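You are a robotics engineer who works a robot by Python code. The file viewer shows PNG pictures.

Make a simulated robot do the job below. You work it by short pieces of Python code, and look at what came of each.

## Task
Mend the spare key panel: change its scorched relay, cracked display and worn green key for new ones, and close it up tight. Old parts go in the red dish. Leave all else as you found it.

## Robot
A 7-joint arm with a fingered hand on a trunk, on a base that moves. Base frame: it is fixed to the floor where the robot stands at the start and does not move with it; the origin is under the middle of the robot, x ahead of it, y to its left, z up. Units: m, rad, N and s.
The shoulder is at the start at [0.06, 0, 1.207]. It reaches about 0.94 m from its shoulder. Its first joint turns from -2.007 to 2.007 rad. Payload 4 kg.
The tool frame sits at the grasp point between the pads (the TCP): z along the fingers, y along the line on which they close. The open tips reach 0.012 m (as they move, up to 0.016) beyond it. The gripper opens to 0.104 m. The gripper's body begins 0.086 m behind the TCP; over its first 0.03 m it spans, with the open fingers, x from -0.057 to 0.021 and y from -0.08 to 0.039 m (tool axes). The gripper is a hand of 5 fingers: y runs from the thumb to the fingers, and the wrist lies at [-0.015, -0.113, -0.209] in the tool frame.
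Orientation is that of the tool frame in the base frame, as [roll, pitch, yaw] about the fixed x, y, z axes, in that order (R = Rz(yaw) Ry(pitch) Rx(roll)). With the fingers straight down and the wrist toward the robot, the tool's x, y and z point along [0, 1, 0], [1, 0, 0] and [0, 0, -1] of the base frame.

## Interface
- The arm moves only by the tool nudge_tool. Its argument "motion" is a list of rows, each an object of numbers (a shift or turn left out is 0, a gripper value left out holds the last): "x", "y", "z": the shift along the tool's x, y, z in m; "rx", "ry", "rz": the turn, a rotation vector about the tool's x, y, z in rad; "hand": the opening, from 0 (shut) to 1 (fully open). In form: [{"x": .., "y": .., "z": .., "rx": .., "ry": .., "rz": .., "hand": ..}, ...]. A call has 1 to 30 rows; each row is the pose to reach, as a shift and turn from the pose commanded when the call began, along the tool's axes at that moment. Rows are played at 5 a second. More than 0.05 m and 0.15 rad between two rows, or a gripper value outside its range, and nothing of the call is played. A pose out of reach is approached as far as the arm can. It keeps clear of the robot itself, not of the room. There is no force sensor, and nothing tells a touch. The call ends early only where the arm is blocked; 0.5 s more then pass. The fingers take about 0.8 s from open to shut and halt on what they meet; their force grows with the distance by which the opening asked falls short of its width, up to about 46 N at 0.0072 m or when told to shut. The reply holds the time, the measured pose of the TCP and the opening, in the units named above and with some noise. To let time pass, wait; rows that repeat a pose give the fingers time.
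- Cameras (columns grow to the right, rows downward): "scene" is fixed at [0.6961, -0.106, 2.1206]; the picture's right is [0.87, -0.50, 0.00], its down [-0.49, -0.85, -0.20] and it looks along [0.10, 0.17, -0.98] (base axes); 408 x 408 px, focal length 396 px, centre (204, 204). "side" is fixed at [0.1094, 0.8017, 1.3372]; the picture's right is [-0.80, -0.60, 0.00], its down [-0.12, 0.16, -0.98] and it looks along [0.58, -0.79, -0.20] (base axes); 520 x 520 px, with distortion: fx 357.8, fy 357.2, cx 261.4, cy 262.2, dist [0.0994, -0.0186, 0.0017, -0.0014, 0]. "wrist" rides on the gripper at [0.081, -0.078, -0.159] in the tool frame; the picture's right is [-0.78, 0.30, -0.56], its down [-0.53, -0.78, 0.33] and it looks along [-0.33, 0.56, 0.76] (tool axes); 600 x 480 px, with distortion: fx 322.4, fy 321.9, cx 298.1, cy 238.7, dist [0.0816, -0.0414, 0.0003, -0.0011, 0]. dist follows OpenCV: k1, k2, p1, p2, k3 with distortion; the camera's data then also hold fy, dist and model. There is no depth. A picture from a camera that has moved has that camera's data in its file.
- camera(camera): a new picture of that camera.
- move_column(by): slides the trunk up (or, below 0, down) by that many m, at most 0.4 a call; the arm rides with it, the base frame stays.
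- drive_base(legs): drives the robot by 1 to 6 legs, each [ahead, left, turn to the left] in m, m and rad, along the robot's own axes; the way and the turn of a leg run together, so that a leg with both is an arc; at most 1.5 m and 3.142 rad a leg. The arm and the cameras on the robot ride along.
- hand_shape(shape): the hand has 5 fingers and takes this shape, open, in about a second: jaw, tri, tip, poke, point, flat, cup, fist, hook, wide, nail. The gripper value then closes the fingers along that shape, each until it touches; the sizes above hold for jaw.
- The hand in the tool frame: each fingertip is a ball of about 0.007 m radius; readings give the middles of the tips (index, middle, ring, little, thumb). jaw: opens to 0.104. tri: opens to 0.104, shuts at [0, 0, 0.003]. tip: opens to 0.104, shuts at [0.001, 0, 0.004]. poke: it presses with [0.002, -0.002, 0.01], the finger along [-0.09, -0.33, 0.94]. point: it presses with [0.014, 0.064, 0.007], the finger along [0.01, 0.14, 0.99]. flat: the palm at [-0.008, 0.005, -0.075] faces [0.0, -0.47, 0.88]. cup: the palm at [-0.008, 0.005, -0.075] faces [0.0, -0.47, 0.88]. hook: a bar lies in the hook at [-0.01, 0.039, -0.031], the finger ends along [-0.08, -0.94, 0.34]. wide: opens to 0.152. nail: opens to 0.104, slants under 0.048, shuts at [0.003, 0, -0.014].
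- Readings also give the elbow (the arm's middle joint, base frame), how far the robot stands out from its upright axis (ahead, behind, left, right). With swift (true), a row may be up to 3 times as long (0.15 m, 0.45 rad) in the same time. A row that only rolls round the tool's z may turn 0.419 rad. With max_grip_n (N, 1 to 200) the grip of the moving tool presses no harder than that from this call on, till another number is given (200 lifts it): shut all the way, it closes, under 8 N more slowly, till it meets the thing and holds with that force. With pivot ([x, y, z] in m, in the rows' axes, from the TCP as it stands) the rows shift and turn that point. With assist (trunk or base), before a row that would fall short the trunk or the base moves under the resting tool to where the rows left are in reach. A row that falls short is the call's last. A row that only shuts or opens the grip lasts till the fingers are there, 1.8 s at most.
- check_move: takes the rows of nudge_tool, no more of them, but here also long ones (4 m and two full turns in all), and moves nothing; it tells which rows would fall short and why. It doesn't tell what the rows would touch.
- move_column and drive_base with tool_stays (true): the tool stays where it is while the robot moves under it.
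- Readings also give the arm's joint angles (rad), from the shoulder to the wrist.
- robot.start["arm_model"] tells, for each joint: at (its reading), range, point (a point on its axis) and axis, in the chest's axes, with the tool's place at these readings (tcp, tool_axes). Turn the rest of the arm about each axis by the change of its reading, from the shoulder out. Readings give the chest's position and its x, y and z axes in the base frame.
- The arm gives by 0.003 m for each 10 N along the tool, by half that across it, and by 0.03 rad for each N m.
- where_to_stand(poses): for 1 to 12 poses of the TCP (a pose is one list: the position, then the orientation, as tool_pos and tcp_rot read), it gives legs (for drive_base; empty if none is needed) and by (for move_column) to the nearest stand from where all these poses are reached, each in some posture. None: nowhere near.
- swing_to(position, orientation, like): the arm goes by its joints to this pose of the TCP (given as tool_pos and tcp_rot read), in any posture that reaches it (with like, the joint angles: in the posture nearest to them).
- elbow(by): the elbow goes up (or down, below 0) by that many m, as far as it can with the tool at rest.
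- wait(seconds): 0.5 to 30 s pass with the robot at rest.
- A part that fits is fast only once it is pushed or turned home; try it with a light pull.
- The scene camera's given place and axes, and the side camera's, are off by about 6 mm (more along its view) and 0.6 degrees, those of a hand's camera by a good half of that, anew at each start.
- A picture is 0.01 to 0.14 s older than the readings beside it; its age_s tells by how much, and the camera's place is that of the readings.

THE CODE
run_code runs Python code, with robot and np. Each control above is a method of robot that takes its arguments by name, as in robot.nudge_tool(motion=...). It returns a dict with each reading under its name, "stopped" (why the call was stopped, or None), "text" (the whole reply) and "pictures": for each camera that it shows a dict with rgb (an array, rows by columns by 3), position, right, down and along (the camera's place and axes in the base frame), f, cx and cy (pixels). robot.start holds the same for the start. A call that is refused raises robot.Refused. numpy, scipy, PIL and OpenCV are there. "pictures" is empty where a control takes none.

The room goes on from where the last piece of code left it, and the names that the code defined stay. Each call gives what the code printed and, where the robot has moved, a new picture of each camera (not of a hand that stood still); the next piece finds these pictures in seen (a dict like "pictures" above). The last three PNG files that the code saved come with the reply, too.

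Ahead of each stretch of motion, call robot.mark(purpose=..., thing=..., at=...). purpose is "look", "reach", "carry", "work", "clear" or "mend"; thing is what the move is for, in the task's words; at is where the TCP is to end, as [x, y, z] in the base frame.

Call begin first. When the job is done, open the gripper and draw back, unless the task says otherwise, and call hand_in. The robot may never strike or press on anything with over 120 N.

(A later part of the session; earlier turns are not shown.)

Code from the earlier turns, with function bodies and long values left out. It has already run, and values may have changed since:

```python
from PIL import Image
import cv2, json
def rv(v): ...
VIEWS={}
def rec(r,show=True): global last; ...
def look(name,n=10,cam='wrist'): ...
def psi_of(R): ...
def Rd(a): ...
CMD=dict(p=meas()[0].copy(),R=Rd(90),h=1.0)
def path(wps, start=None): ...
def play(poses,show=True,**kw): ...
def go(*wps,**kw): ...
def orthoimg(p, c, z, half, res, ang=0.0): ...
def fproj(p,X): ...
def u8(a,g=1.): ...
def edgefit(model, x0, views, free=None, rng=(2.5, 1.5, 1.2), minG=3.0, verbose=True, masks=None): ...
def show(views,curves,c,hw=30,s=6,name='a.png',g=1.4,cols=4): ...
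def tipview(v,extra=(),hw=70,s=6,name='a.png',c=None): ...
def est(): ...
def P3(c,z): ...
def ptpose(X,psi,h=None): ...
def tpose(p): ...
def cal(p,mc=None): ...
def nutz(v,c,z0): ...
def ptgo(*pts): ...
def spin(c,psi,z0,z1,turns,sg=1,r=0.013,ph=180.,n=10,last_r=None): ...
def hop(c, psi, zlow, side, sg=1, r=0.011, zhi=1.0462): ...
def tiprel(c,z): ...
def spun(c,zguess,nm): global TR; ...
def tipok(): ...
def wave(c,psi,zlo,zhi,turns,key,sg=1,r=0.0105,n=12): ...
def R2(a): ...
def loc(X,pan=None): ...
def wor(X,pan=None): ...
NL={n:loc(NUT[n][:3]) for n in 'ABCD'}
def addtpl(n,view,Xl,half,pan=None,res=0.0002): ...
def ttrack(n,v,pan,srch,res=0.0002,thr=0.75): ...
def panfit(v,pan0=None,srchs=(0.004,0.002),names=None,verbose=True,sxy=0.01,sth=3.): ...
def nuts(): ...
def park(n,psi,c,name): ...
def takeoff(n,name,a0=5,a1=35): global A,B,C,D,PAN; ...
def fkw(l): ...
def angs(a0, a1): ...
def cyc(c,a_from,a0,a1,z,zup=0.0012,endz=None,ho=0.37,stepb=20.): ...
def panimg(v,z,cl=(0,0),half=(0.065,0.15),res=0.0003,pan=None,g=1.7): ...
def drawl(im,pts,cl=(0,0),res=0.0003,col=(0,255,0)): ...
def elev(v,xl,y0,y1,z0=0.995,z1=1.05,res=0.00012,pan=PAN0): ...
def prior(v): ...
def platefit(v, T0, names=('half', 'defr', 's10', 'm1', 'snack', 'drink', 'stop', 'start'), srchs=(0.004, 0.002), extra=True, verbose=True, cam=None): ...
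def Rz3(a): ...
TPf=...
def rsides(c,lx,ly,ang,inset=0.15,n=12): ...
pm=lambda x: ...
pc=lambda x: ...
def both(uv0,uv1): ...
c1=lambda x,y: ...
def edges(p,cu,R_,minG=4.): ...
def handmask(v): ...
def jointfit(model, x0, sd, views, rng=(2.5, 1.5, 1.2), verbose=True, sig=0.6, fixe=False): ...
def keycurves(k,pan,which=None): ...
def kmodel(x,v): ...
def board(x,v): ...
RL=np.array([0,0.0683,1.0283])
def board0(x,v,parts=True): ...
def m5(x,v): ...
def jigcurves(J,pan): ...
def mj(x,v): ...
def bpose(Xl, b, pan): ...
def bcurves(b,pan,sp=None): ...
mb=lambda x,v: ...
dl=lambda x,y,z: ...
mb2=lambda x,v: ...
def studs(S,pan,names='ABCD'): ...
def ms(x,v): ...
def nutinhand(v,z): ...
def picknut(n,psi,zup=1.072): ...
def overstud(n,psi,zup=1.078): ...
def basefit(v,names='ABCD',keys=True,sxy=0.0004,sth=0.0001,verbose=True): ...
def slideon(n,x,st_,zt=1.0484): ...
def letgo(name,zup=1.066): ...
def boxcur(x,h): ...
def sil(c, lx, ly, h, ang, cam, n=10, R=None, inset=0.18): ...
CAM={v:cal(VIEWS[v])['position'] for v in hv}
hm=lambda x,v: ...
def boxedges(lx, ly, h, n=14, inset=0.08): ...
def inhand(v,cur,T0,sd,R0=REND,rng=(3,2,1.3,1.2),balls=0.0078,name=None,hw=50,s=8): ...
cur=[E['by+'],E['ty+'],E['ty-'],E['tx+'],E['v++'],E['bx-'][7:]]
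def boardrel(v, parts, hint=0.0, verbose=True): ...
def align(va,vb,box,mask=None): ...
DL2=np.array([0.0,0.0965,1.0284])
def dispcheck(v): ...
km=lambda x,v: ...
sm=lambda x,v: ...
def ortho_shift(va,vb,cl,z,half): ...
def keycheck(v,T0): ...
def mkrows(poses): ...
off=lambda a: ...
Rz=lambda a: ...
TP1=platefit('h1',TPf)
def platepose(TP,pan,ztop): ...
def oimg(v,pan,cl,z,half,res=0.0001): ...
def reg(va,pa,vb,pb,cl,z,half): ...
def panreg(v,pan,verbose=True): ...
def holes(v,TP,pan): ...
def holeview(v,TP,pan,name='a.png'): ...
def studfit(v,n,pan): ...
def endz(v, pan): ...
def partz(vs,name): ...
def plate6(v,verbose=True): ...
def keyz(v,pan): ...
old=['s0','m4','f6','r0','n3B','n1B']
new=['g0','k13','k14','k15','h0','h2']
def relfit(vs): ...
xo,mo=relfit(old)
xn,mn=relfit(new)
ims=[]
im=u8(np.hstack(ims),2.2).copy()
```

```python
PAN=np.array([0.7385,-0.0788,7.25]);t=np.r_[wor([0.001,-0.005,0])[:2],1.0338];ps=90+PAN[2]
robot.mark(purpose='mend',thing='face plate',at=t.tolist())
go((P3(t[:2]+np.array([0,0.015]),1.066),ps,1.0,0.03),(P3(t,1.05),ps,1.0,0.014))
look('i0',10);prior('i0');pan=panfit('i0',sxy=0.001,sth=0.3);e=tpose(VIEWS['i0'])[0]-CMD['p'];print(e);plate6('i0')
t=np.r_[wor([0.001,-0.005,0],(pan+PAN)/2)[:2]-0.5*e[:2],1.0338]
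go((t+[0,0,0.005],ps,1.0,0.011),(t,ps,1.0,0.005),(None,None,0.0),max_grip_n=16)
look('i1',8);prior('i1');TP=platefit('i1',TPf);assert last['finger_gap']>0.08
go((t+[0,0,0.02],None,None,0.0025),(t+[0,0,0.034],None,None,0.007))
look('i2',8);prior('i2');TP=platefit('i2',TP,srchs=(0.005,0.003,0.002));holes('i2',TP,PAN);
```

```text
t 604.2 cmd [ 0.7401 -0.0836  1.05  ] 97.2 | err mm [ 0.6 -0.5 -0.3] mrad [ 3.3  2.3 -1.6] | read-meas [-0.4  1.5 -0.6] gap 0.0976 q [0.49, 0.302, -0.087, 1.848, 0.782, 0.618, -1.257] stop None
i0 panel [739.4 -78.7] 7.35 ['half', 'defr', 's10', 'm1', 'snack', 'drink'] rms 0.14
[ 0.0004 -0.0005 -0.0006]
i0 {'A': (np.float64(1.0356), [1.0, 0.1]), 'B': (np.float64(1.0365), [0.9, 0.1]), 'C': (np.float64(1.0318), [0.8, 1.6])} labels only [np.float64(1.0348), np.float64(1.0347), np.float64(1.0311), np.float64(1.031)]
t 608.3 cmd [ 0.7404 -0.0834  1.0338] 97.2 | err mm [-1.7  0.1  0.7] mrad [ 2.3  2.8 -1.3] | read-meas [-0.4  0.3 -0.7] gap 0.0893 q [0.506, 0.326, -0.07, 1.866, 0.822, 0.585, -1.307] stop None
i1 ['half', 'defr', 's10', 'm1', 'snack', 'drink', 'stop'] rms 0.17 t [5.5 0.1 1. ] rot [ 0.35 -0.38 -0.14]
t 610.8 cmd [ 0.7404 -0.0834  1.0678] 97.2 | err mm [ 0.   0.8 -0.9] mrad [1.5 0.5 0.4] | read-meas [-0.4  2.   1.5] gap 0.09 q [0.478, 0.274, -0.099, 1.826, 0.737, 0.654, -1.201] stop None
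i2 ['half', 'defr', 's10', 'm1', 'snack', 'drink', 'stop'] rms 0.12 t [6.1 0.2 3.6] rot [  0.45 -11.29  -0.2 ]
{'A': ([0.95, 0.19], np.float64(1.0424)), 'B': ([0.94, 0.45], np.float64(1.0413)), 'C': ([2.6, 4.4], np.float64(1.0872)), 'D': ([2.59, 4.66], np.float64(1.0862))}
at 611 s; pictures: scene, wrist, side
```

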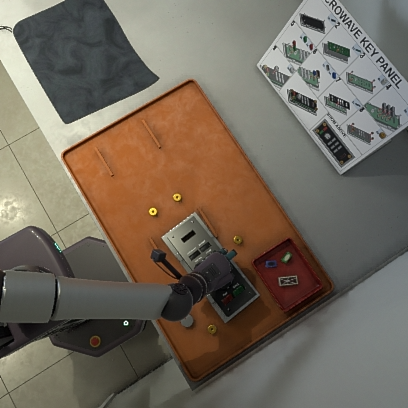

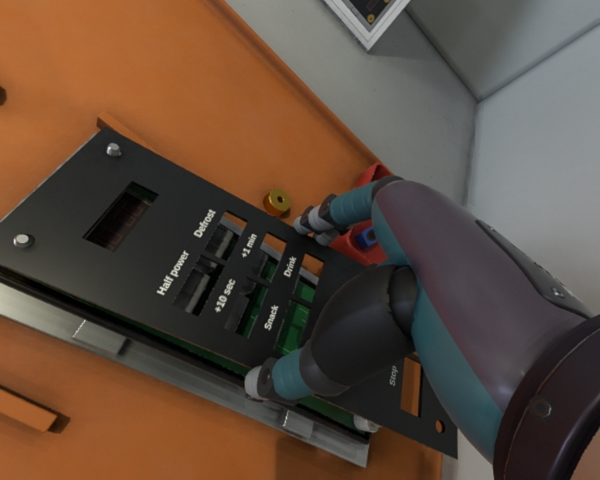

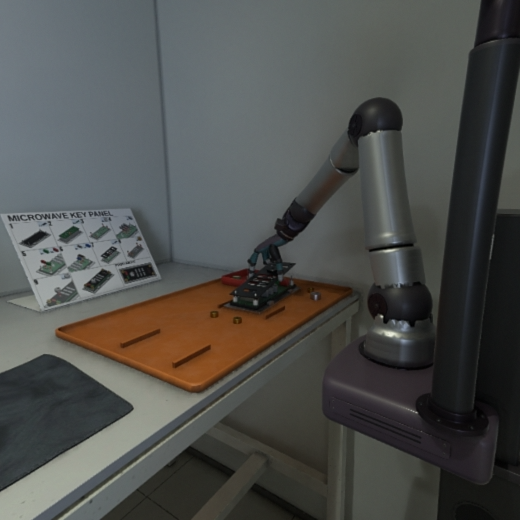

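```python
look('i2b',16);prior('i2b');TP=platefit('i2b',TP);pi2=panreg('i2b',PAN);print(pi2,tpose(VIEWS['i2b'])[0]-CMD['p']);holes('i2b',TP,pi2);holeview('i2b',TP,pi2)
print(last['fingertips']);tipview('i2b',hw=110,s=4,name='b.png',c=(290,310));
```

```text
i2b ['half', 'defr', 's10', 'm1', 'snack', 'drink', 'stop'] rms 0.12 t [6.1 0.2 3.6] rot [-0. -0. -0.]
[array([0.67, 0.74, 0.96]), array([1.08, 0.92, 0.69]), array([0.87, 0.99, 0.88])]
[array([ 0.02, -0.06,  0.97]), array([0.03, 0.13, 0.69]), array([-0.04,  0.19,  0.88])]
[ 0.7392 -0.0778  7.3581] [0.0001 0.0011 0.0001]
{'A': ([0.37, -0.65], np.float64(1.0424)), 'B': ([0.36, -0.51], np.float64(1.0413)), 'C': ([1.57, 3.57], np.float64(1.0872)), 'D': ([1.56, 3.7], np.float64(1.0862))}
[[0.0081, 0.052, 0.0048], [-0.0082, 0.0517, 0.0035], [-0.0252, -0.0049, -0.0651], [-0.0363, -0.0058, -0.0701], [-0.0003, -0.0505, 0.0033]]
at 611 s; pictures: a.png, b.png
```

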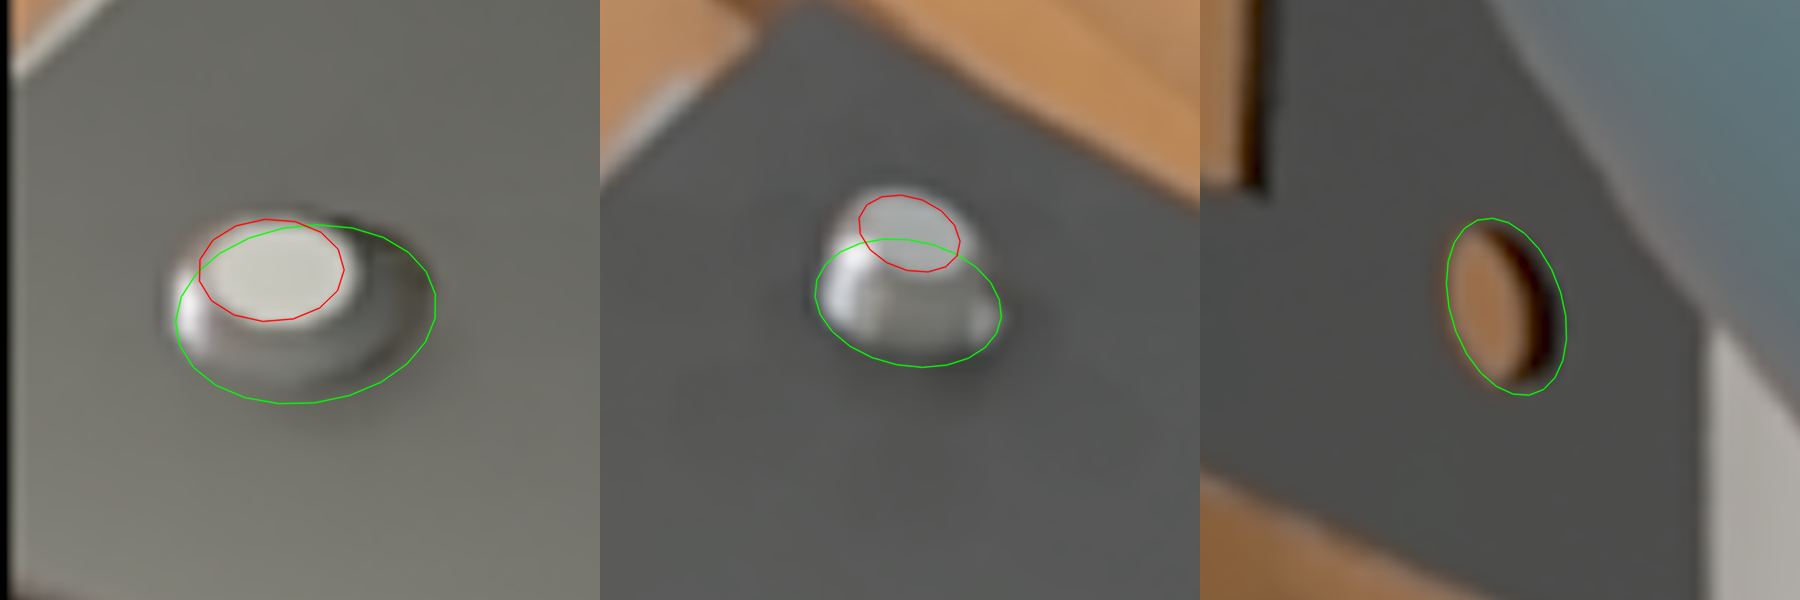

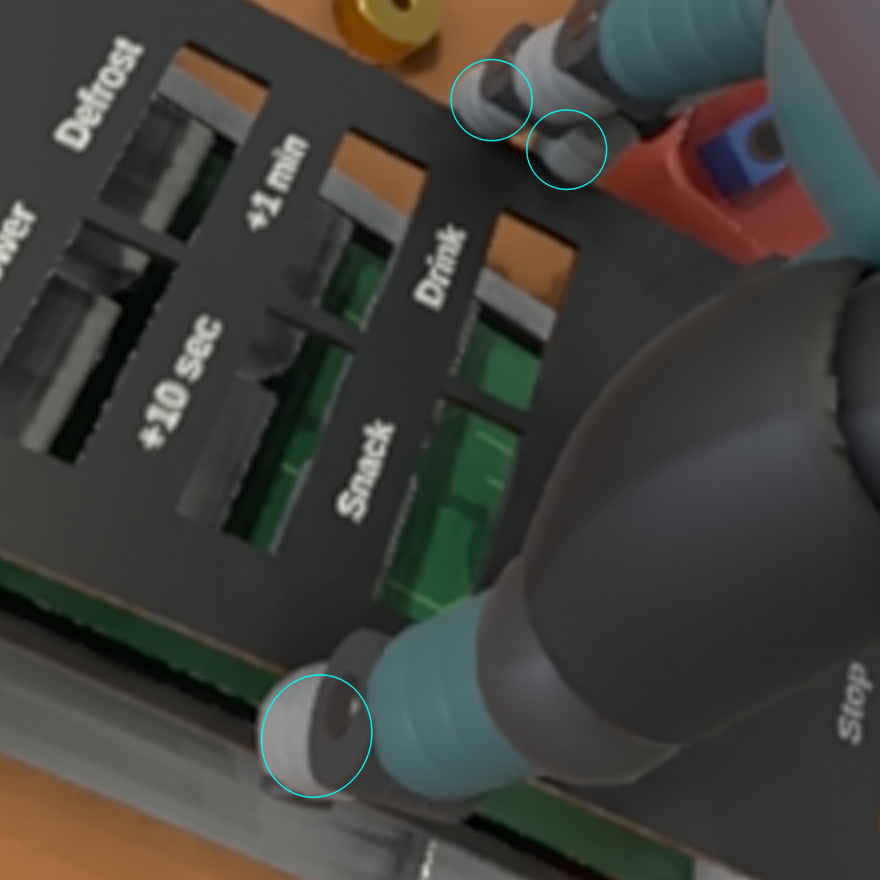

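```python
Rp0=CMD['R']@TP[0];Hm=np.array([0,0.1207,0]);H0=CMD['p']+CMD['R']@(TP[0]@Hm+TP[1]);print(H0,np.degrees(np.arcsin(Rp0[2,1])))
axis=dl(1,0,0);th0=np.degrees(np.arcsin(Rp0[2,1]))
def pose_at(th,hz,dx=-0.0004,dy=0.0019):
    R=rv(axis*np.radians(th-th0))@CMD['R'];Hh=np.r_[(H0+dl(dx,dy,0))[:2],hz];return (Hh-R@(TP[0]@Hm+TP[1]),R,None)
poses=[pose_at(th0,H0[2]),pose_at(th0+1,H0[2]+0.002),pose_at(th0+2,H0[2]+0.004),pose_at(th0+3,H0[2]+0.006),pose_at(th0+4,H0[2]+0.0085),pose_at(th0+5.5,H0[2]+0.012),pose_at(th0+7,H0[2]+0.016),pose_at(th0+7,H0[2]+0.016)]
print([np.round(p_[0],4).tolist() for p_ in poses])
play(poses)
look('i3',10);prior('i3');TPn=platefit('i3',TP,srchs=(0.008,0.005,0.003,0.002));holes('i3',TPn,pi2);
```

```text
[0.7242 0.0403 1.0415] -10.803040109477173
[[0.7398, -0.0815, 1.0678], [0.7398, -0.082, 1.0676], [0.7399, -0.0824, 1.0674], [0.7399, -0.0827, 1.0672], [0.74, -0.083, 1.0675], [0.74, -0.0835, 1.0677], [0.7401, -0.0838, 1.0684], [0.7401, -0.0838, 1.0684]]
t 612.8 cmd [ 0.7401 -0.0838  1.0684] 97.2 | err mm [ 0.  -1.1  0.5] mrad [ 0.6 -2.3 -1.4] | read-meas [-0.1  2.5 -0.5] gap 0.0904 q [0.536, 0.321, -0.094, 1.772, 0.801, 0.78, -1.211] stop None
i3 ['half', 'defr', 's10', 'm1', 'snack', 'drink', 'stop'] rms 0.11 t [5.6 0.5 3.3] rot [0.13 2.82 0.2 ]
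{'A': ([0.71, -0.78], np.float64(1.0648)), 'B': ([0.7, -0.79], np.float64(1.0638)), 'C': ([0.72, -0.74], np.float64(1.0688)), 'D': ([0.72, -0.75], np.float64(1.0679))}
at 613 s; pictures: scene, wrist, side
```

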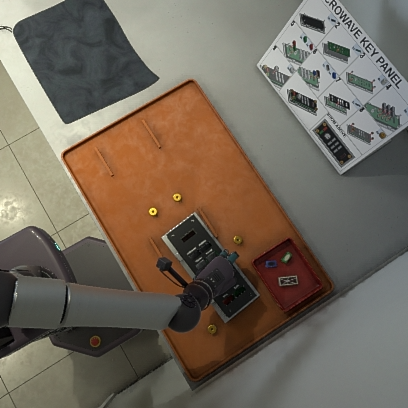

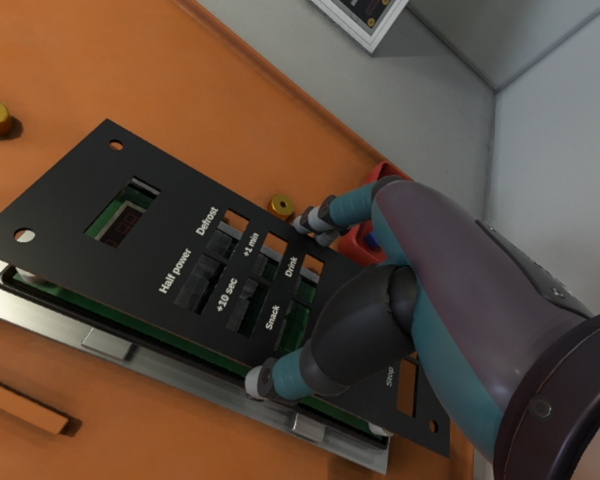

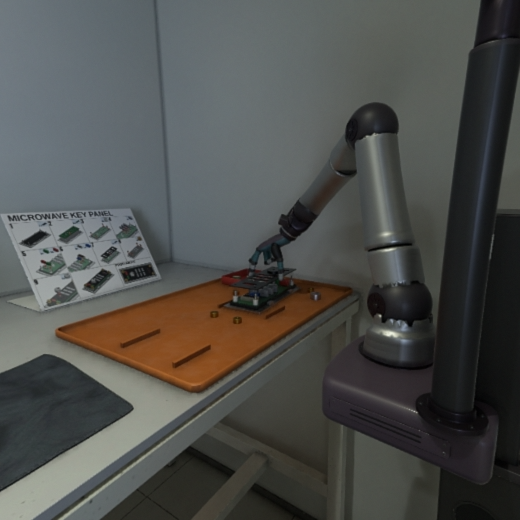

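```python
TP=TPn;RAIL=np.array([0.7403,0.3393,2.45-90])
pt,Rt=platepose(TP,RAIL,1.032);robot.mark(purpose='mend',thing='face plate',at=[pt[0],pt[1],1.014])
p0,R0=platepose(TP,PAN,1.086)
go((p0+[0,0.008,0],R0,None,0.012),(P3([0.737,0.29],1.082),Rz(8-90)@TP[0].T,None,0.03,0.11),(pt+[0,-0.004,0.014],Rt,None,0.025,0.1),(pt,Rt,None,0.008),(None,None,None))
look('i4',10);prior('i4');TP=platefit('i4',TP,srchs=(0.008,0.005,0.003,0.002))
tp,R=tpose(VIEWS['i4']);print([np.round(tp+R@(TP[0]@np.r_[NL[n][:2],0]+TP[1]),4) for n in 'ABCD'])
```

```text
t 618.2 cmd [0.7343 0.3396 1.0345] 2.4 | err mm [-0.6  0.9 -0.6] mrad [-6.3  0.7  2. ] | read-meas [0.1 1.  0.2] gap 0.0908 q [-0.747, 0.658, -0.014, 1.372, -0.571, 1.499, 2.466] stop None
i4 ['half', 'defr', 's10', 'm1', 'snack', 'drink', 'stop'] rms 0.14 t [ 5.3 -0.   4.6] rot [ 0.56 -4.41 -0.03]
[array([0.8585, 0.3787, 1.0212]), array([0.8615, 0.313 , 1.021 ]), array([0.6181, 0.3678, 1.04  ]), array([0.6211, 0.3021, 1.0398])]
at 618 s; pictures: scene, wrist, side
```

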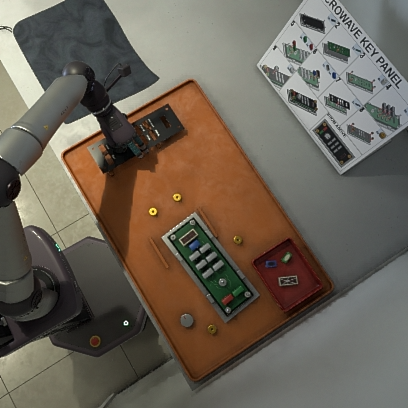

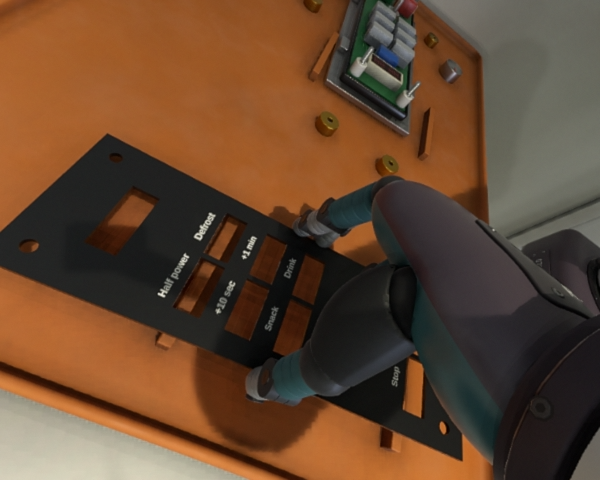

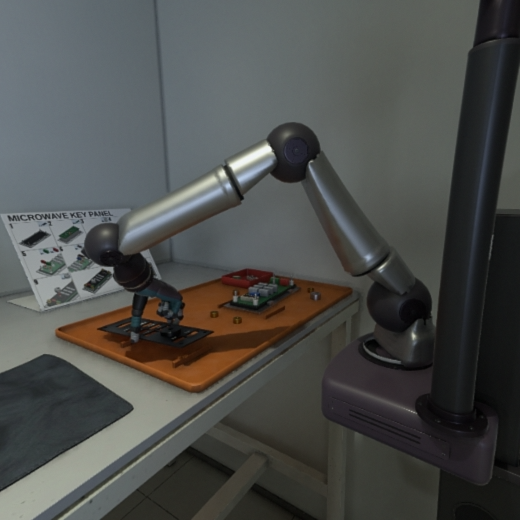

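```python
t=CMD['p']+np.array([0.0005,-0.0008,0])
go((P3(t,1.022),None,None,0.005),(P3(t,1.0148),None,None,0.0024),(None,None,None))
look('i5',6);prior('i5');TP=platefit('i5',TP,srchs=(0.008,0.005,0.003,0.002));tp,R=tpose(VIEWS['i5']);hz=[(tp+R@(TP[0]@np.r_[NL[n][:2],0]+TP[1]))[2] for n in 'ABCD'];print(np.round(hz,4))
assert max(hz)<1.016
robot.mark(purpose='clear',thing='face plate',at=[t[0],t[1],1.06])
play([(CMD['p'],CMD['R'],1.0)]+path([(P3(t,1.03),None,1.0,0.008),(P3(t+[0,-0.004,0],1.058),Rd(5),1.0,0.028)],start=(CMD['p'],CMD['R'],1.0)))
look('i6',8);prior('i6');Tw=platefit('i6',(Rz(RAIL[2]),np.r_[RAIL[:2],1.0107]),cam=cal(VIEWS['i6']),srchs=(0.006,0.003,0.002))
c=wor([0,0.0684,0]);robot.mark(purpose='mend',thing='new relay',at=[c[0],c[1],1.035])
rec(robot.hand_shape(shape='tip'),False);CMD['h']=1.0
go((P3([0.735,0.30],1.072),14,0.9,0.035),(P3(c[:2]+np.array([0,0.014]),1.074),ps,0.02,0.04),(P3(c,1.056),ps,0.0,0.012),max_grip_n=10)
look('i7',12);prior('i7');print(basefit('i7',sxy=0.001,sth=0.0003),tpose(VIEWS['i7'])[0]-CMD['p'],last['fingertips'])
tipview('i7',[wor(cu,VIEWS['i7']['pan']) for cu in rsides([0,0.0684,1.0304],0.028,0.016,0)],hw=80,s=5,name='a.png');
```

```text
t 620.0 cmd [0.7348 0.3388 1.0148] 2.4 | err mm [ 0.7  1.2 -0. ] mrad [-5.8 -1.5  1.4] | read-meas [-1.  -0.5 -1.1] gap 0.0909 q [-0.747, 0.684, -0.019, 1.393, -0.572, 1.459, 2.489] stop None
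i5 ['half', 'defr', 's10', 'm1', 'snack', 'drink', 'stop'] rms 0.12 t [ 5.4 -0.3  4.3] rot [ 0.27  3.92 -0.15]
[1.0104 1.0099 1.0122 1.0117]
t 626.4 cmd [0.7348 0.3348 1.058 ] 5.0 | err mm [-0.2  0.8 -0.5] mrad [-4.7  6.  -3.1] | read-meas [0.7 0.2 0.3] gap 0.0983 q [-0.691, 0.66, 0.003, 1.276, -0.517, 1.611, 2.267] stop None
i6 ['half', 'defr', 's10', 'm1', 'snack', 'drink'] rms 0.05 t [ 741.4  341.6 1010.2] rot [-0.04 -0.62  0.52]
t 632.1 cmd [ 0.7299 -0.0109  1.056 ] 97.2 | err mm [ 0.5  0.7 -0.7] mrad [ 0.5 -0.2 -2. ] | read-meas [-0.1  0.6 -1.7] gap 0.0001 q [0.606, 0.188, 0.225, 1.979, 0.599, 0.478, -0.986] stop None
joint [738.57 -78.58   7.3 ] n [118] med 0.22
[ 0.7386 -0.0786  7.2969] [ 0.0007  0.0001 -0.0006] [[0.0041, 0.0031, 0.0042], [-0.0094, -0.0034, -0.0578], [-0.025, -0.0062, -0.0635], [-0.0363, -0.0056, -0.0686], [-0.0002, -0.0059, 0.0047]]
at 634 s; pictures: scene, wrist, side, a.png
```

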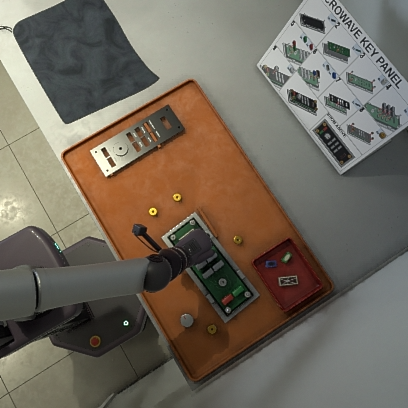

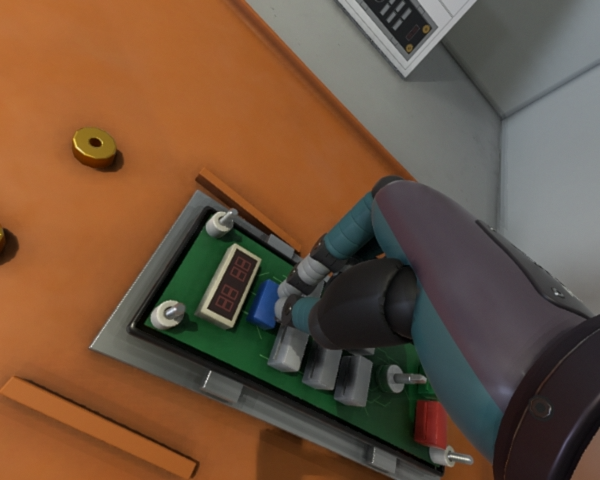

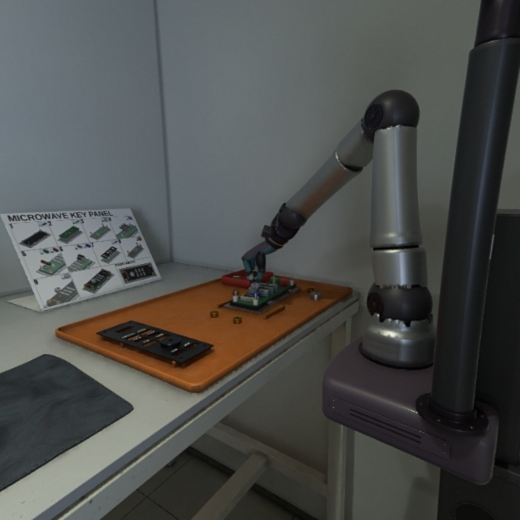

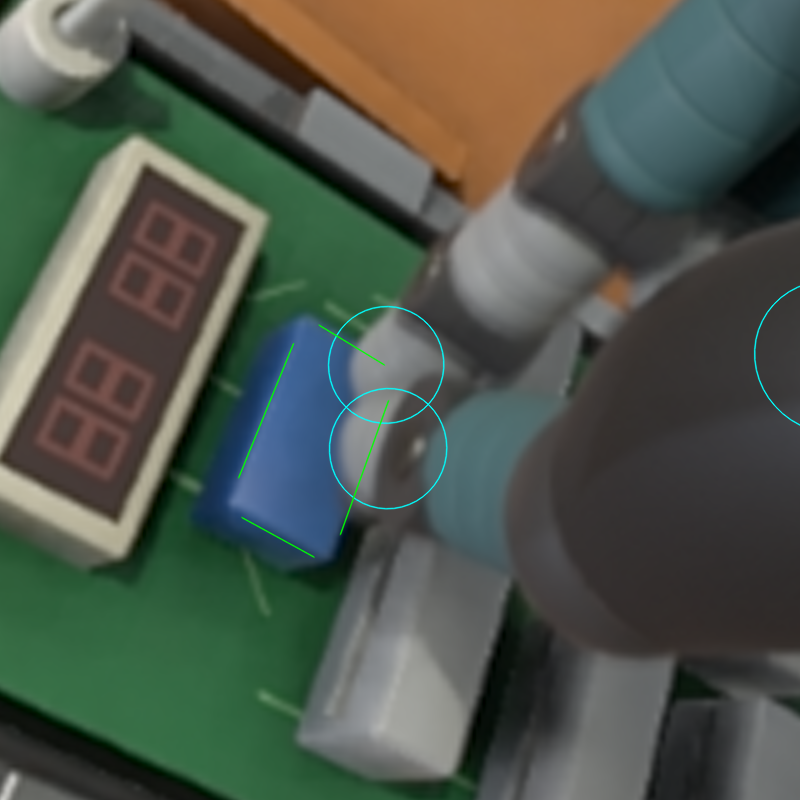

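```python
PAN=np.array([0.7386,-0.0786,7.28])
t=np.r_[wor([0.0006,0.0676,0])[:2],1.03];robot.mark(purpose='mend',thing='new relay',at=t.tolist())
go((P3(t,1.045),ps,0.0,0.011),(P3(t,1.030),ps,0.0,0.0025),(None,None,None))
look('i8',10);prior('i8');print('dz',est()-CMD['p'],last['fingertips'])
t=np.r_[wor([0.0,0.068,0])[:2],1.03]
go((P3(t,1.043),None,0.0,0.0065),(P3(t,1.05),None,0.38,0.007),(None,None,0.38))
look('i9',14);prior('i9');basefit('i9',sxy=0.001,sth=0.0003)
relfit(['i9']);
dispbox2=lambda v:np.round(fproj(cal(VIEWS[v]),wor(np.array([[-0.027,0.109,1.0284],[0.027,0.109,1.0284],[0.027,0.084,1.0284],[-0.027,0.084,1.0284]]),VIEWS[v]['pan'])))
def relortho(v):
    pan=VIEWS[v]['pan'];im=u8(orthoimg(cal(VIEWS[v]),wor([0,0.078,0],pan)[:2],1.0284,(0.026,0.028),0.0001,np.radians(pan[2])),1.8).copy()
    cv2.rectangle(im,(260-140,280+96-80),(260+140,280+96+80),(0,255,0),1);cv2.rectangle(im,(260-218,280-185-83),(260+218,280-185+83),(0,255,0),1);return im
Image.fromarray(np.hstack([relortho(v) for v in['s0','g0','i9']])).save('a.png')
```

```text
t 636.2 cmd [ 0.7306 -0.0115  1.03  ] 97.2 | err mm [-0.3  0.4  9. ] mrad [-0.9 -0.6 -5.4] | read-meas [-0.4  1.1  0.7] gap 0.0001 q [0.618, 0.223, 0.241, 1.997, 0.637, 0.429, -1.04] stop None
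dz [-0.0003  0.0001  0.0096] [[0.0031, 0.0033, 0.0035], [-0.01, -0.003, -0.0554], [-0.0255, -0.0053, -0.0639], [-0.0369, -0.0056, -0.068], [-0.0019, -0.0053, 0.0033]]
t 638.2 cmd [ 0.73   -0.0111  1.05  ] 97.2 | err mm [ 1.1 -0.8 -0.5] mrad [-0.3  1.  -2.9] | read-meas [ 0.3  1.8 -0.1] gap 0.0384 q [0.611, 0.199, 0.229, 1.984, 0.611, 0.464, -1.005] stop None
joint [738.98 -78.8    7.3 ] n [131] med 0.27
joint [   0.28   68.7  1028.52] n [26] med 0.16
    i9 1.0288
at 638 s; pictures: scene, wrist, side, a.png
```

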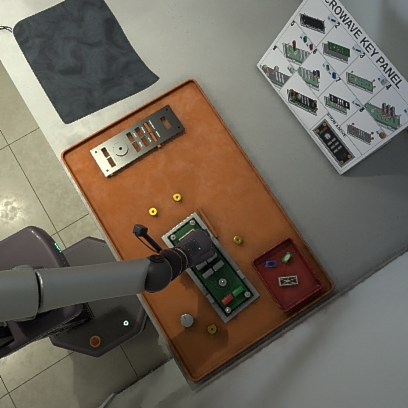

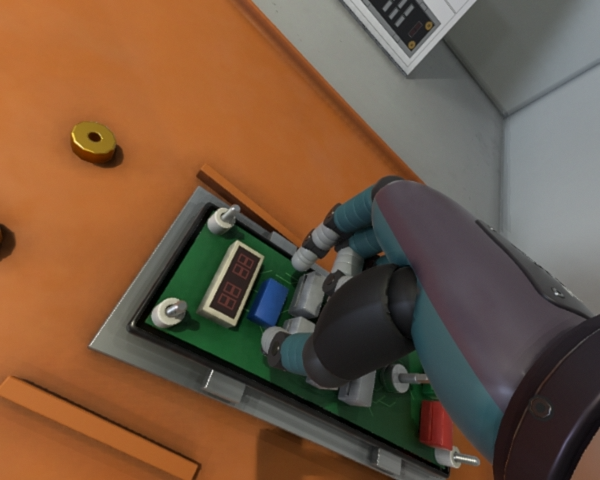

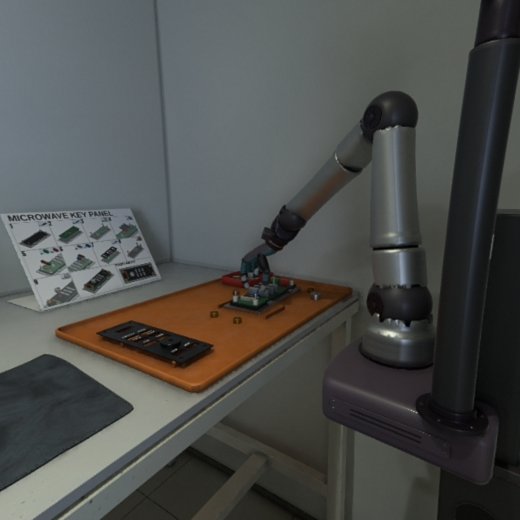

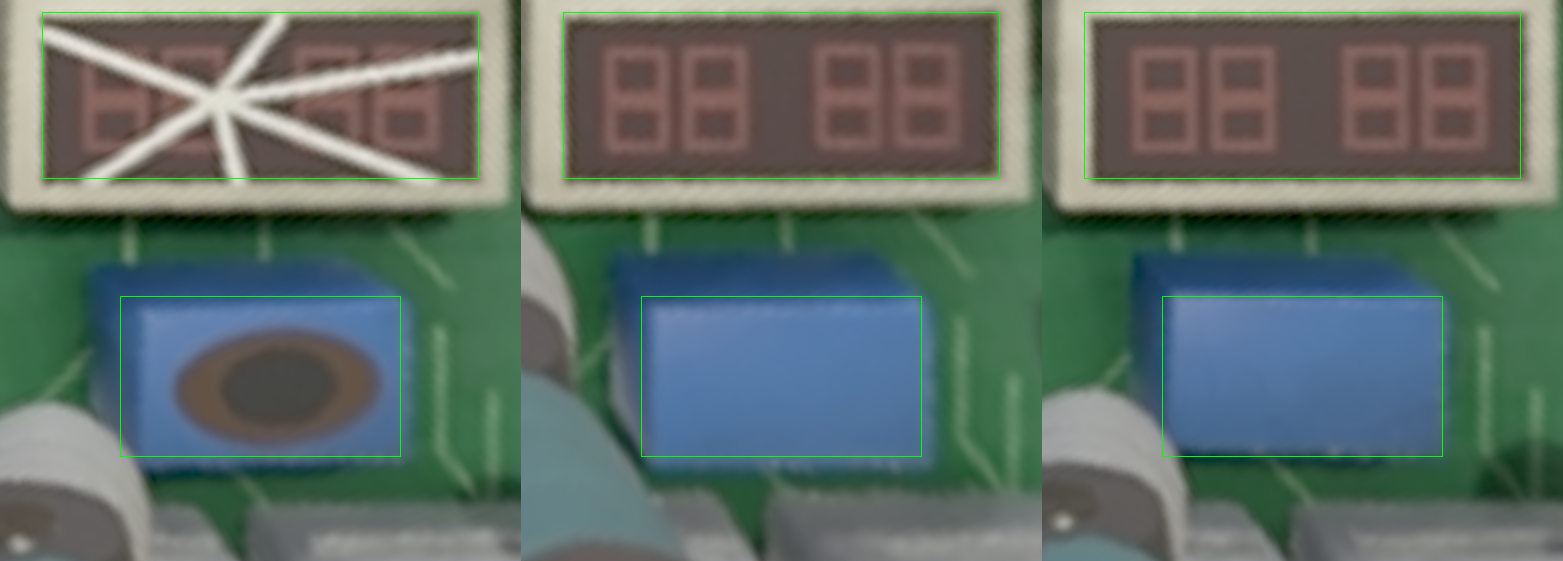

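```python
for v in['r0','r1','r2','f3','f4']:print(v,VIEWS[v]['st']['cmd'][0],round(psi_of(VIEWS[v]['st']['cmd'][1])),VIEWS[v]['st']['finger_gap'])
relfit(['r1']);relfit(['r0','f6','r1'])
Image.fromarray(np.hstack([relortho(v) for v in['r1','i9']])).save('a.png')
def keyfit(vs,sx):
    S0={}
    for v in vs:
        if 'pan' not in VIEWS[v]:
            if 'e' not in VIEWS[v]:prior(v)
            basefit(v,sxy=0.001,sth=0.0003,verbose=False)
        CAM[v]=cal(VIEWS[v])['position'];pan=VIEWS[v]['pan'];c=wor([sx*0.0175,-0.0986,1.037],pan)
        S0[v]=[cu-c for cu in sil(c,0.0297,0.0125,0.018,np.radians(pan[2]),CAM[v],n=14,inset=0.12) if cu[:,2].min()>c[2]-0.001]
    m=lambda x,v:[cu+wor(x[:3],VIEWS[v]['pan']) for cu in S0[v]]
    return [round(float(edgefit(lambda y:m([sx*0.0175,-0.0986,y[0]],v),[1.037],[v],rng=(3,2,1.3),verbose=False)[0]),4) for v in vs]
ov=['n1C','n2C','s4','s8','s9'];nv=['k11','k12','k13','parkC']
print('old green',keyfit(ov,1),'red',keyfit(ov,-1));print('new green',keyfit(nv,1),'red',keyfit(nv,-1))
Image.fromarray(np.vstack([np.hstack([show([v],[],[wor([0,-0.0986,1.03],VIEWS[v]['pan'])],hw=55,s=4,name=None,g=1.8) for v in vs]) for vs in(['n1C','n2C','s9','n3C'],['k11','k12','parkC','k10'])])).save('b.png')
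```

```text
r0 [0.72  0.02  1.085] 45 0.0609
r1 [ 0.7297 -0.0121  1.065 ] 97 0.0478
r2 [ 0.7295 -0.0101  1.029 ] 97 0.0365
f3 [ 0.7392 -0.0832  1.041 ] 97 0.0907
f4 [0.739 0.338 1.065] 2 0.0897
joint [  -0.08   68.42 1028.18] n [28] med 0.06
    r1 1.028
joint [   0.07   68.3  1028.  ] n [42, 21, 28] med 0.15
    r0 1.0282
    f6 1.0282
    r1 1.028
old green [1.0381, 1.0369, 1.0366, 1.0371, 1.0371] red [1.0375, 1.0377, 1.0388, 1.0367, 1.0373]
new green [1.0366, 1.0367, 1.037, 1.0371] red [1.0372, 1.0372, 1.037, 1.0372]
Traceback (most recent call last):
  File "code170", line 17, in <module>
    Image.fromarray(np.vstack([np.hstack([show([v],[],[wor([0,-0.0986,1.03],VIEWS[v]['pan'])],hw=55,s=4,name=None,g=1.8) for v in vs]) for vs in(['n1C','n2C','s9','n3C'],['k11','k12','parkC','k10'])])).save('b.png')
                                                                            ~~~~~~~~^^^^^^^
KeyError: 'pan'
at 638 s; pictures: a.png
```

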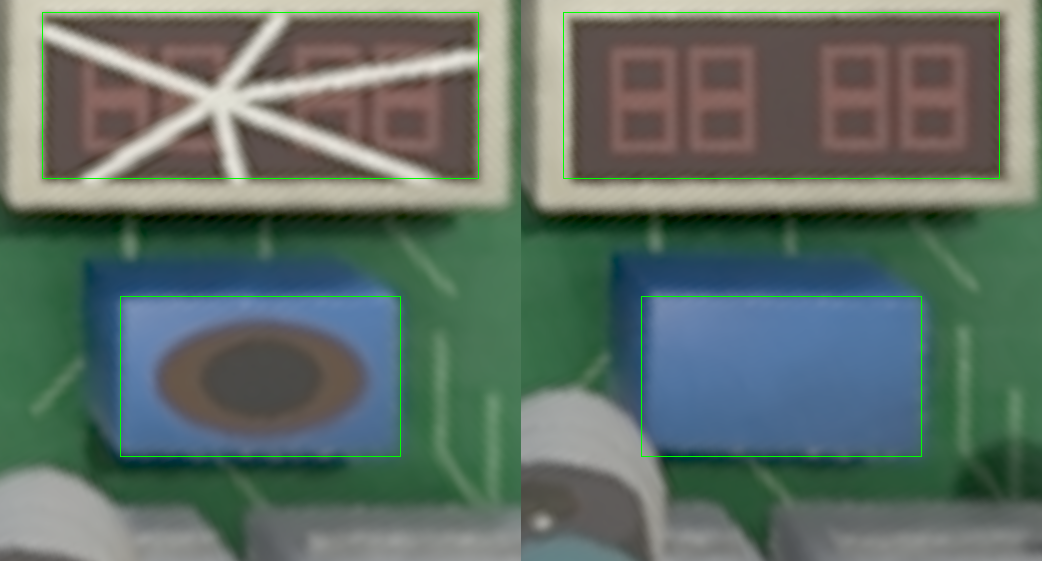

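```python
t=np.r_[wor([0.0001,0.0684,0])[:2],1.0295];robot.mark(purpose='work',thing='new relay',at=t.tolist())
go((t+[0,0,0.004],ps,0.36,0.009),(t,ps,0.35,0.004),(None,None,0.0),max_grip_n=12)
look('i10',8);prior('i10')
go((t+[0,0,0.0055],None,None,0.002),(None,None,None))
look('i11',10);prior('i11');print('dz',est()-CMD['p'])
for v,hint in(('i10',0),('i11',0.02)):
    x,m=boardrel(v,rsides(DL2,0.0437,0.0166,0),hint);b=x[:6];pan=np.r_[x[6:8],x[8]*1e3]
    T,_=inhand(v,cur,[0,-0.0005,0.001,0,0,0],[0.002,0.002,0.001,0.02,0.05,0.05]);tp,R=tpose(VIEWS[v])
    print('  seat',loc(bpose(RL,b,pan)),'relay',loc(tp+R@T[:3]),'diff mm',np.round((loc(tp+R@T[:3])-loc(bpose(RL,b,pan)))*1e3,2))
go((t+[0,0,-0.002],None,None,0.0026),show=False)
robot.mark(purpose='clear',thing='new relay',at=[t[0],t[1],1.065])
play([(t,CMD['R'],0.38)]+path([(t+[0,0,0.014],None,0.40,0.014),(P3(t,1.065),None,0.45,0.024)],start=(t,CMD['R'],0.38)))
look('i12',14);prior('i12');basefit('i12',sxy=0.001,sth=0.0003);relfit(['i12'])
Image.fromarray(np.hstack([relortho(v) for v in['r1','i12']])).save('a.png')
Image.fromarray(np.hstack([tipview(v,hw=130,s=3,name=None,c=(250,280)) for v in ['i10','i11']])).save('b.png')
```

```text
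t 640.3 cmd [ 0.73   -0.0107  1.0295] 97.2 | err mm [ 2.3 -0.3 -0.3] mrad [ 0.6  1.3 -3.4] | read-meas [-1.4  2.6  0.5] gap 0.0245 q [0.628, 0.241, 0.253, 2.009, 0.663, 0.405, -1.073] stop None
t 641.3 cmd [ 0.73   -0.0107  1.035 ] 97.2 | err mm [ 1.3 -0.4 -0.5] mrad [ 0.8 -0.3 -2.9] | read-meas [-0.5  2.  -0.4] gap 0.0238 q [0.623, 0.23, 0.246, 2.005, 0.649, 0.419, -1.054] stop None
dz [ 0.0013 -0.0001 -0.0004]
joint [ -0.14  -0.08   0.04   2.12   2.23  -1.01 738.68 -78.49   7.26] n [163] med 0.18
i10 in hand mm [ 0.36 -1.36  1.47] deg [0.45 0.42 1.47] n 54 med 0.12
  seat [0.0002 0.0683 1.0287] relay [0.0001 0.0683 1.0278] diff mm [-0.04  0.   -0.93]
joint [ -0.16  -0.14   0.18  25.72   0.45  -0.48 738.62 -78.57   7.27] n [162] med 0.19
i11 in hand mm [ 0.02 -1.27  1.56] deg [0.19 1.38 1.55] n 50 med 0.12
  seat [-0.      0.0678  1.0333] relay [-0.0001  0.068   1.0326] diff mm [-0.06  0.15 -0.74]
t 644.1 cmd [ 0.73   -0.0107  1.065 ] 97.2 | err mm [-0.7 -0.2 -2.1] mrad [ 0.7 -0.4 -4.1] | read-meas [0.4 1.  0.8] gap 0.0467 q [0.602, 0.171, 0.216, 1.972, 0.585, 0.501, -0.969] stop None
joint [738.71 -78.75   7.17] n [160] med 0.26
joint [  -0.35   68.14 1028.12] n [26] med 0.14
    i12 1.0278
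at 644 s; pictures: scene, wrist, side, a.png, b.png
```

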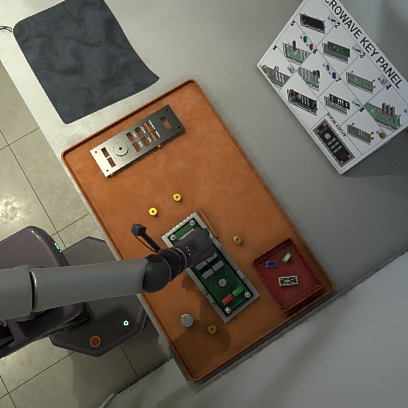

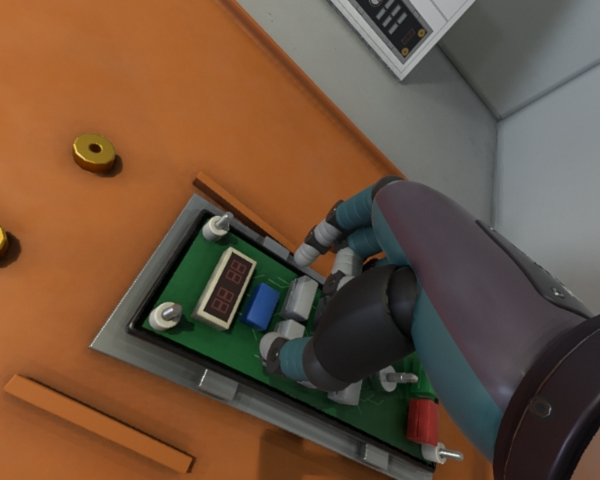

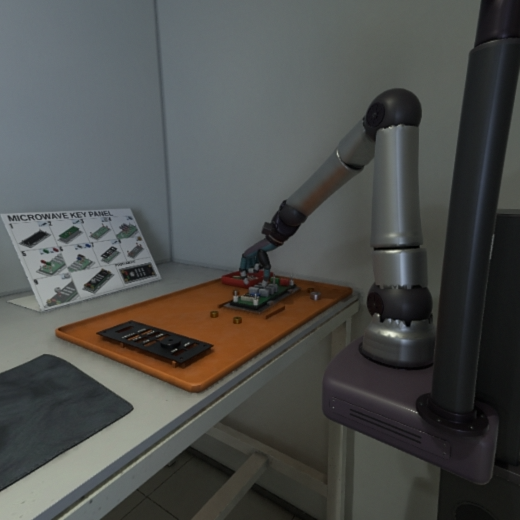

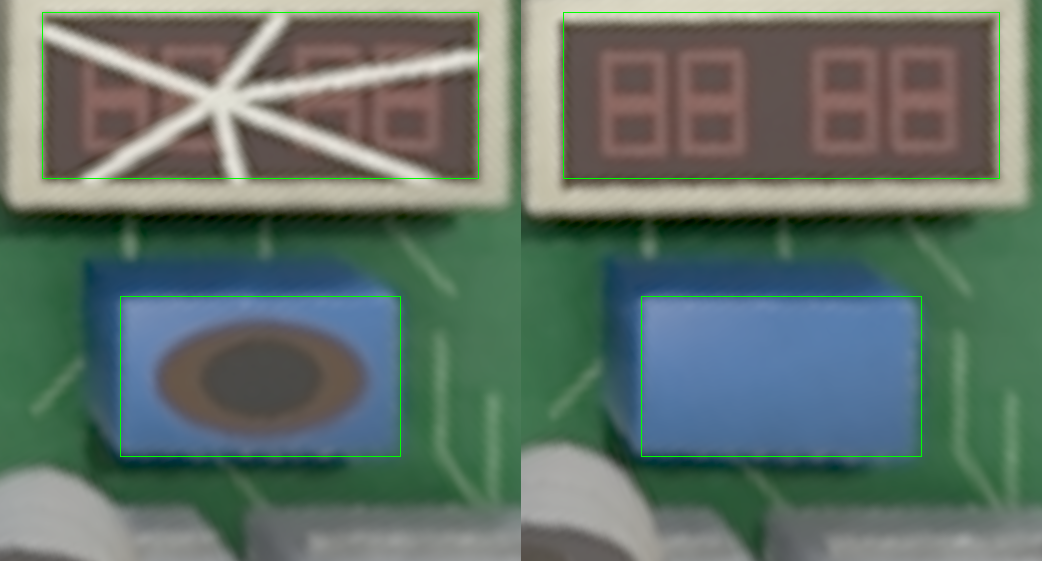

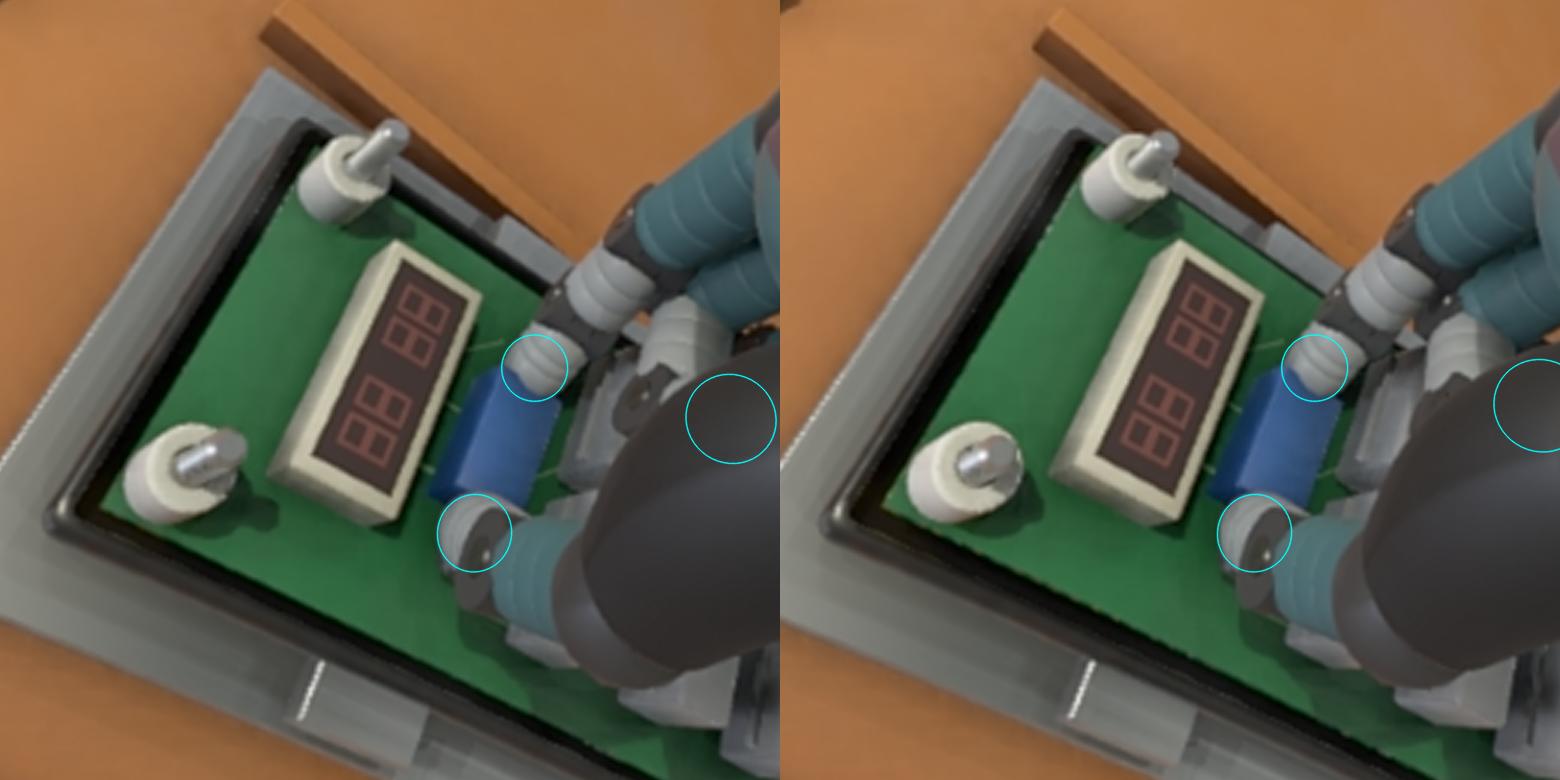

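```python
pc=Tw[1];ya=np.degrees(np.arctan2(Tw[0][1,1],Tw[0][0,1]));print(pc,ya)
t=np.r_[pc[:2]-Rd(ya)[:2,:2]@np.array([0.0045,-0.001]),1.0122];robot.mark(purpose='reach',thing='face plate',at=t.tolist())
rec(robot.hand_shape(shape='tri'),False);CMD['h']=1.0
go((P3([0.731,0.015],1.074),92,1.0,0.03),(P3(t[:2]-np.array([0,0.014]),1.058),ya,1.0,0.04),(P3(t,1.036),ya,1.0,0.016))
look('j0',10);prior('j0');Tw=platefit('j0',Tw,cam=cal(VIEWS['j0']));e=tpose(VIEWS['j0'])[0]-CMD['p'];ya=np.degrees(np.arctan2(Tw[0][1,1],Tw[0][0,1]));print(e,ya,last['fingertips'])
t=np.r_[Tw[1][:2]-Rd(ya)[:2,:2]@np.array([0.0045,-0.001])-0.6*e[:2],1.0122]
go((t+[0,0,0.012],ya,1.0,0.012),(t+[0,0,0.004],ya,1.0,0.008),(t,ya,1.0,0.004),(None,None,0.0),max_grip_n=14)
look('j1',8);prior('j1');TP=platefit('j1',TP1);assert last['finger_gap']>0.08
c=wor([0,-0.005,0]);robot.mark(purpose='carry',thing='face plate',at=[c[0],c[1],1.034])
go((t+[0,0,0.012],None,None,0.004),(t+[0,-0.004,0.04],None,None,0.014))
look('j2',8);prior('j2');TP=platefit('j2',TP,srchs=(0.006,0.003,0.002))
```

```text
[0.7414 0.3416 1.0102] 2.967432879328183
t 649.3 cmd [0.7369 0.3404 1.036 ] 3.0 | err mm [ 1.   0.4 -1.1] mrad [-1.2  4.1  1.2] | read-meas [-1.6  0.7 -0.5] gap 0.0968 q [-0.745, 0.709, -0.084, 1.267, -0.454, 1.574, 2.281] stop None
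j0 ['half', 'defr', 's10', 'm1', 'snack', 'drink'] rms 0.09 t [ 741.3  341.9 1009.9] rot [0.13 0.23 0.07]
[ 0.0004 -0.     -0.0011] 3.0312362557910077 [[0.0082, 0.0573, 0.0031], [-0.0091, 0.059, 0.0038], [-0.0244, -0.007, -0.0545], [-0.0362, -0.0079, -0.0622], [0.0006, -0.0601, 0.0017]]
t 652.9 cmd [0.7366 0.3407 1.0122] 3.0 | err mm [ 0.4 -2.2 -2.2] mrad [-1.9  4.2 -0.1] | read-meas [-0.4  2.6  1.8] gap 0.0874 q [-0.747, 0.737, -0.087, 1.292, -0.452, 1.525, 2.306] stop None
j1 ['half', 'defr', 's10', 'm1', 'snack', 'drink', 'stop'] rms 0.18 t [4.2 1.4 0.8] rot [-0.04  0.34 -0.15]
t 654.7 cmd [0.7366 0.3367 1.0522] 3.0 | err mm [ 0.2 -1.4 -0. ] mrad [-2.1  5.4  0.8] | read-meas [ 1.5  2.1 -0.1] gap 0.0843 q [-0.747, 0.682, -0.096, 1.26, -0.454, 1.599, 2.258] stop None
j2 ['half', 'defr', 's10', 'm1', 'snack', 'drink'] rms 0.09 t [4.2 1.2 0.9] rot [ 0.16  0.24 -0.07]
at 655 s; pictures: scene, wrist, side
```

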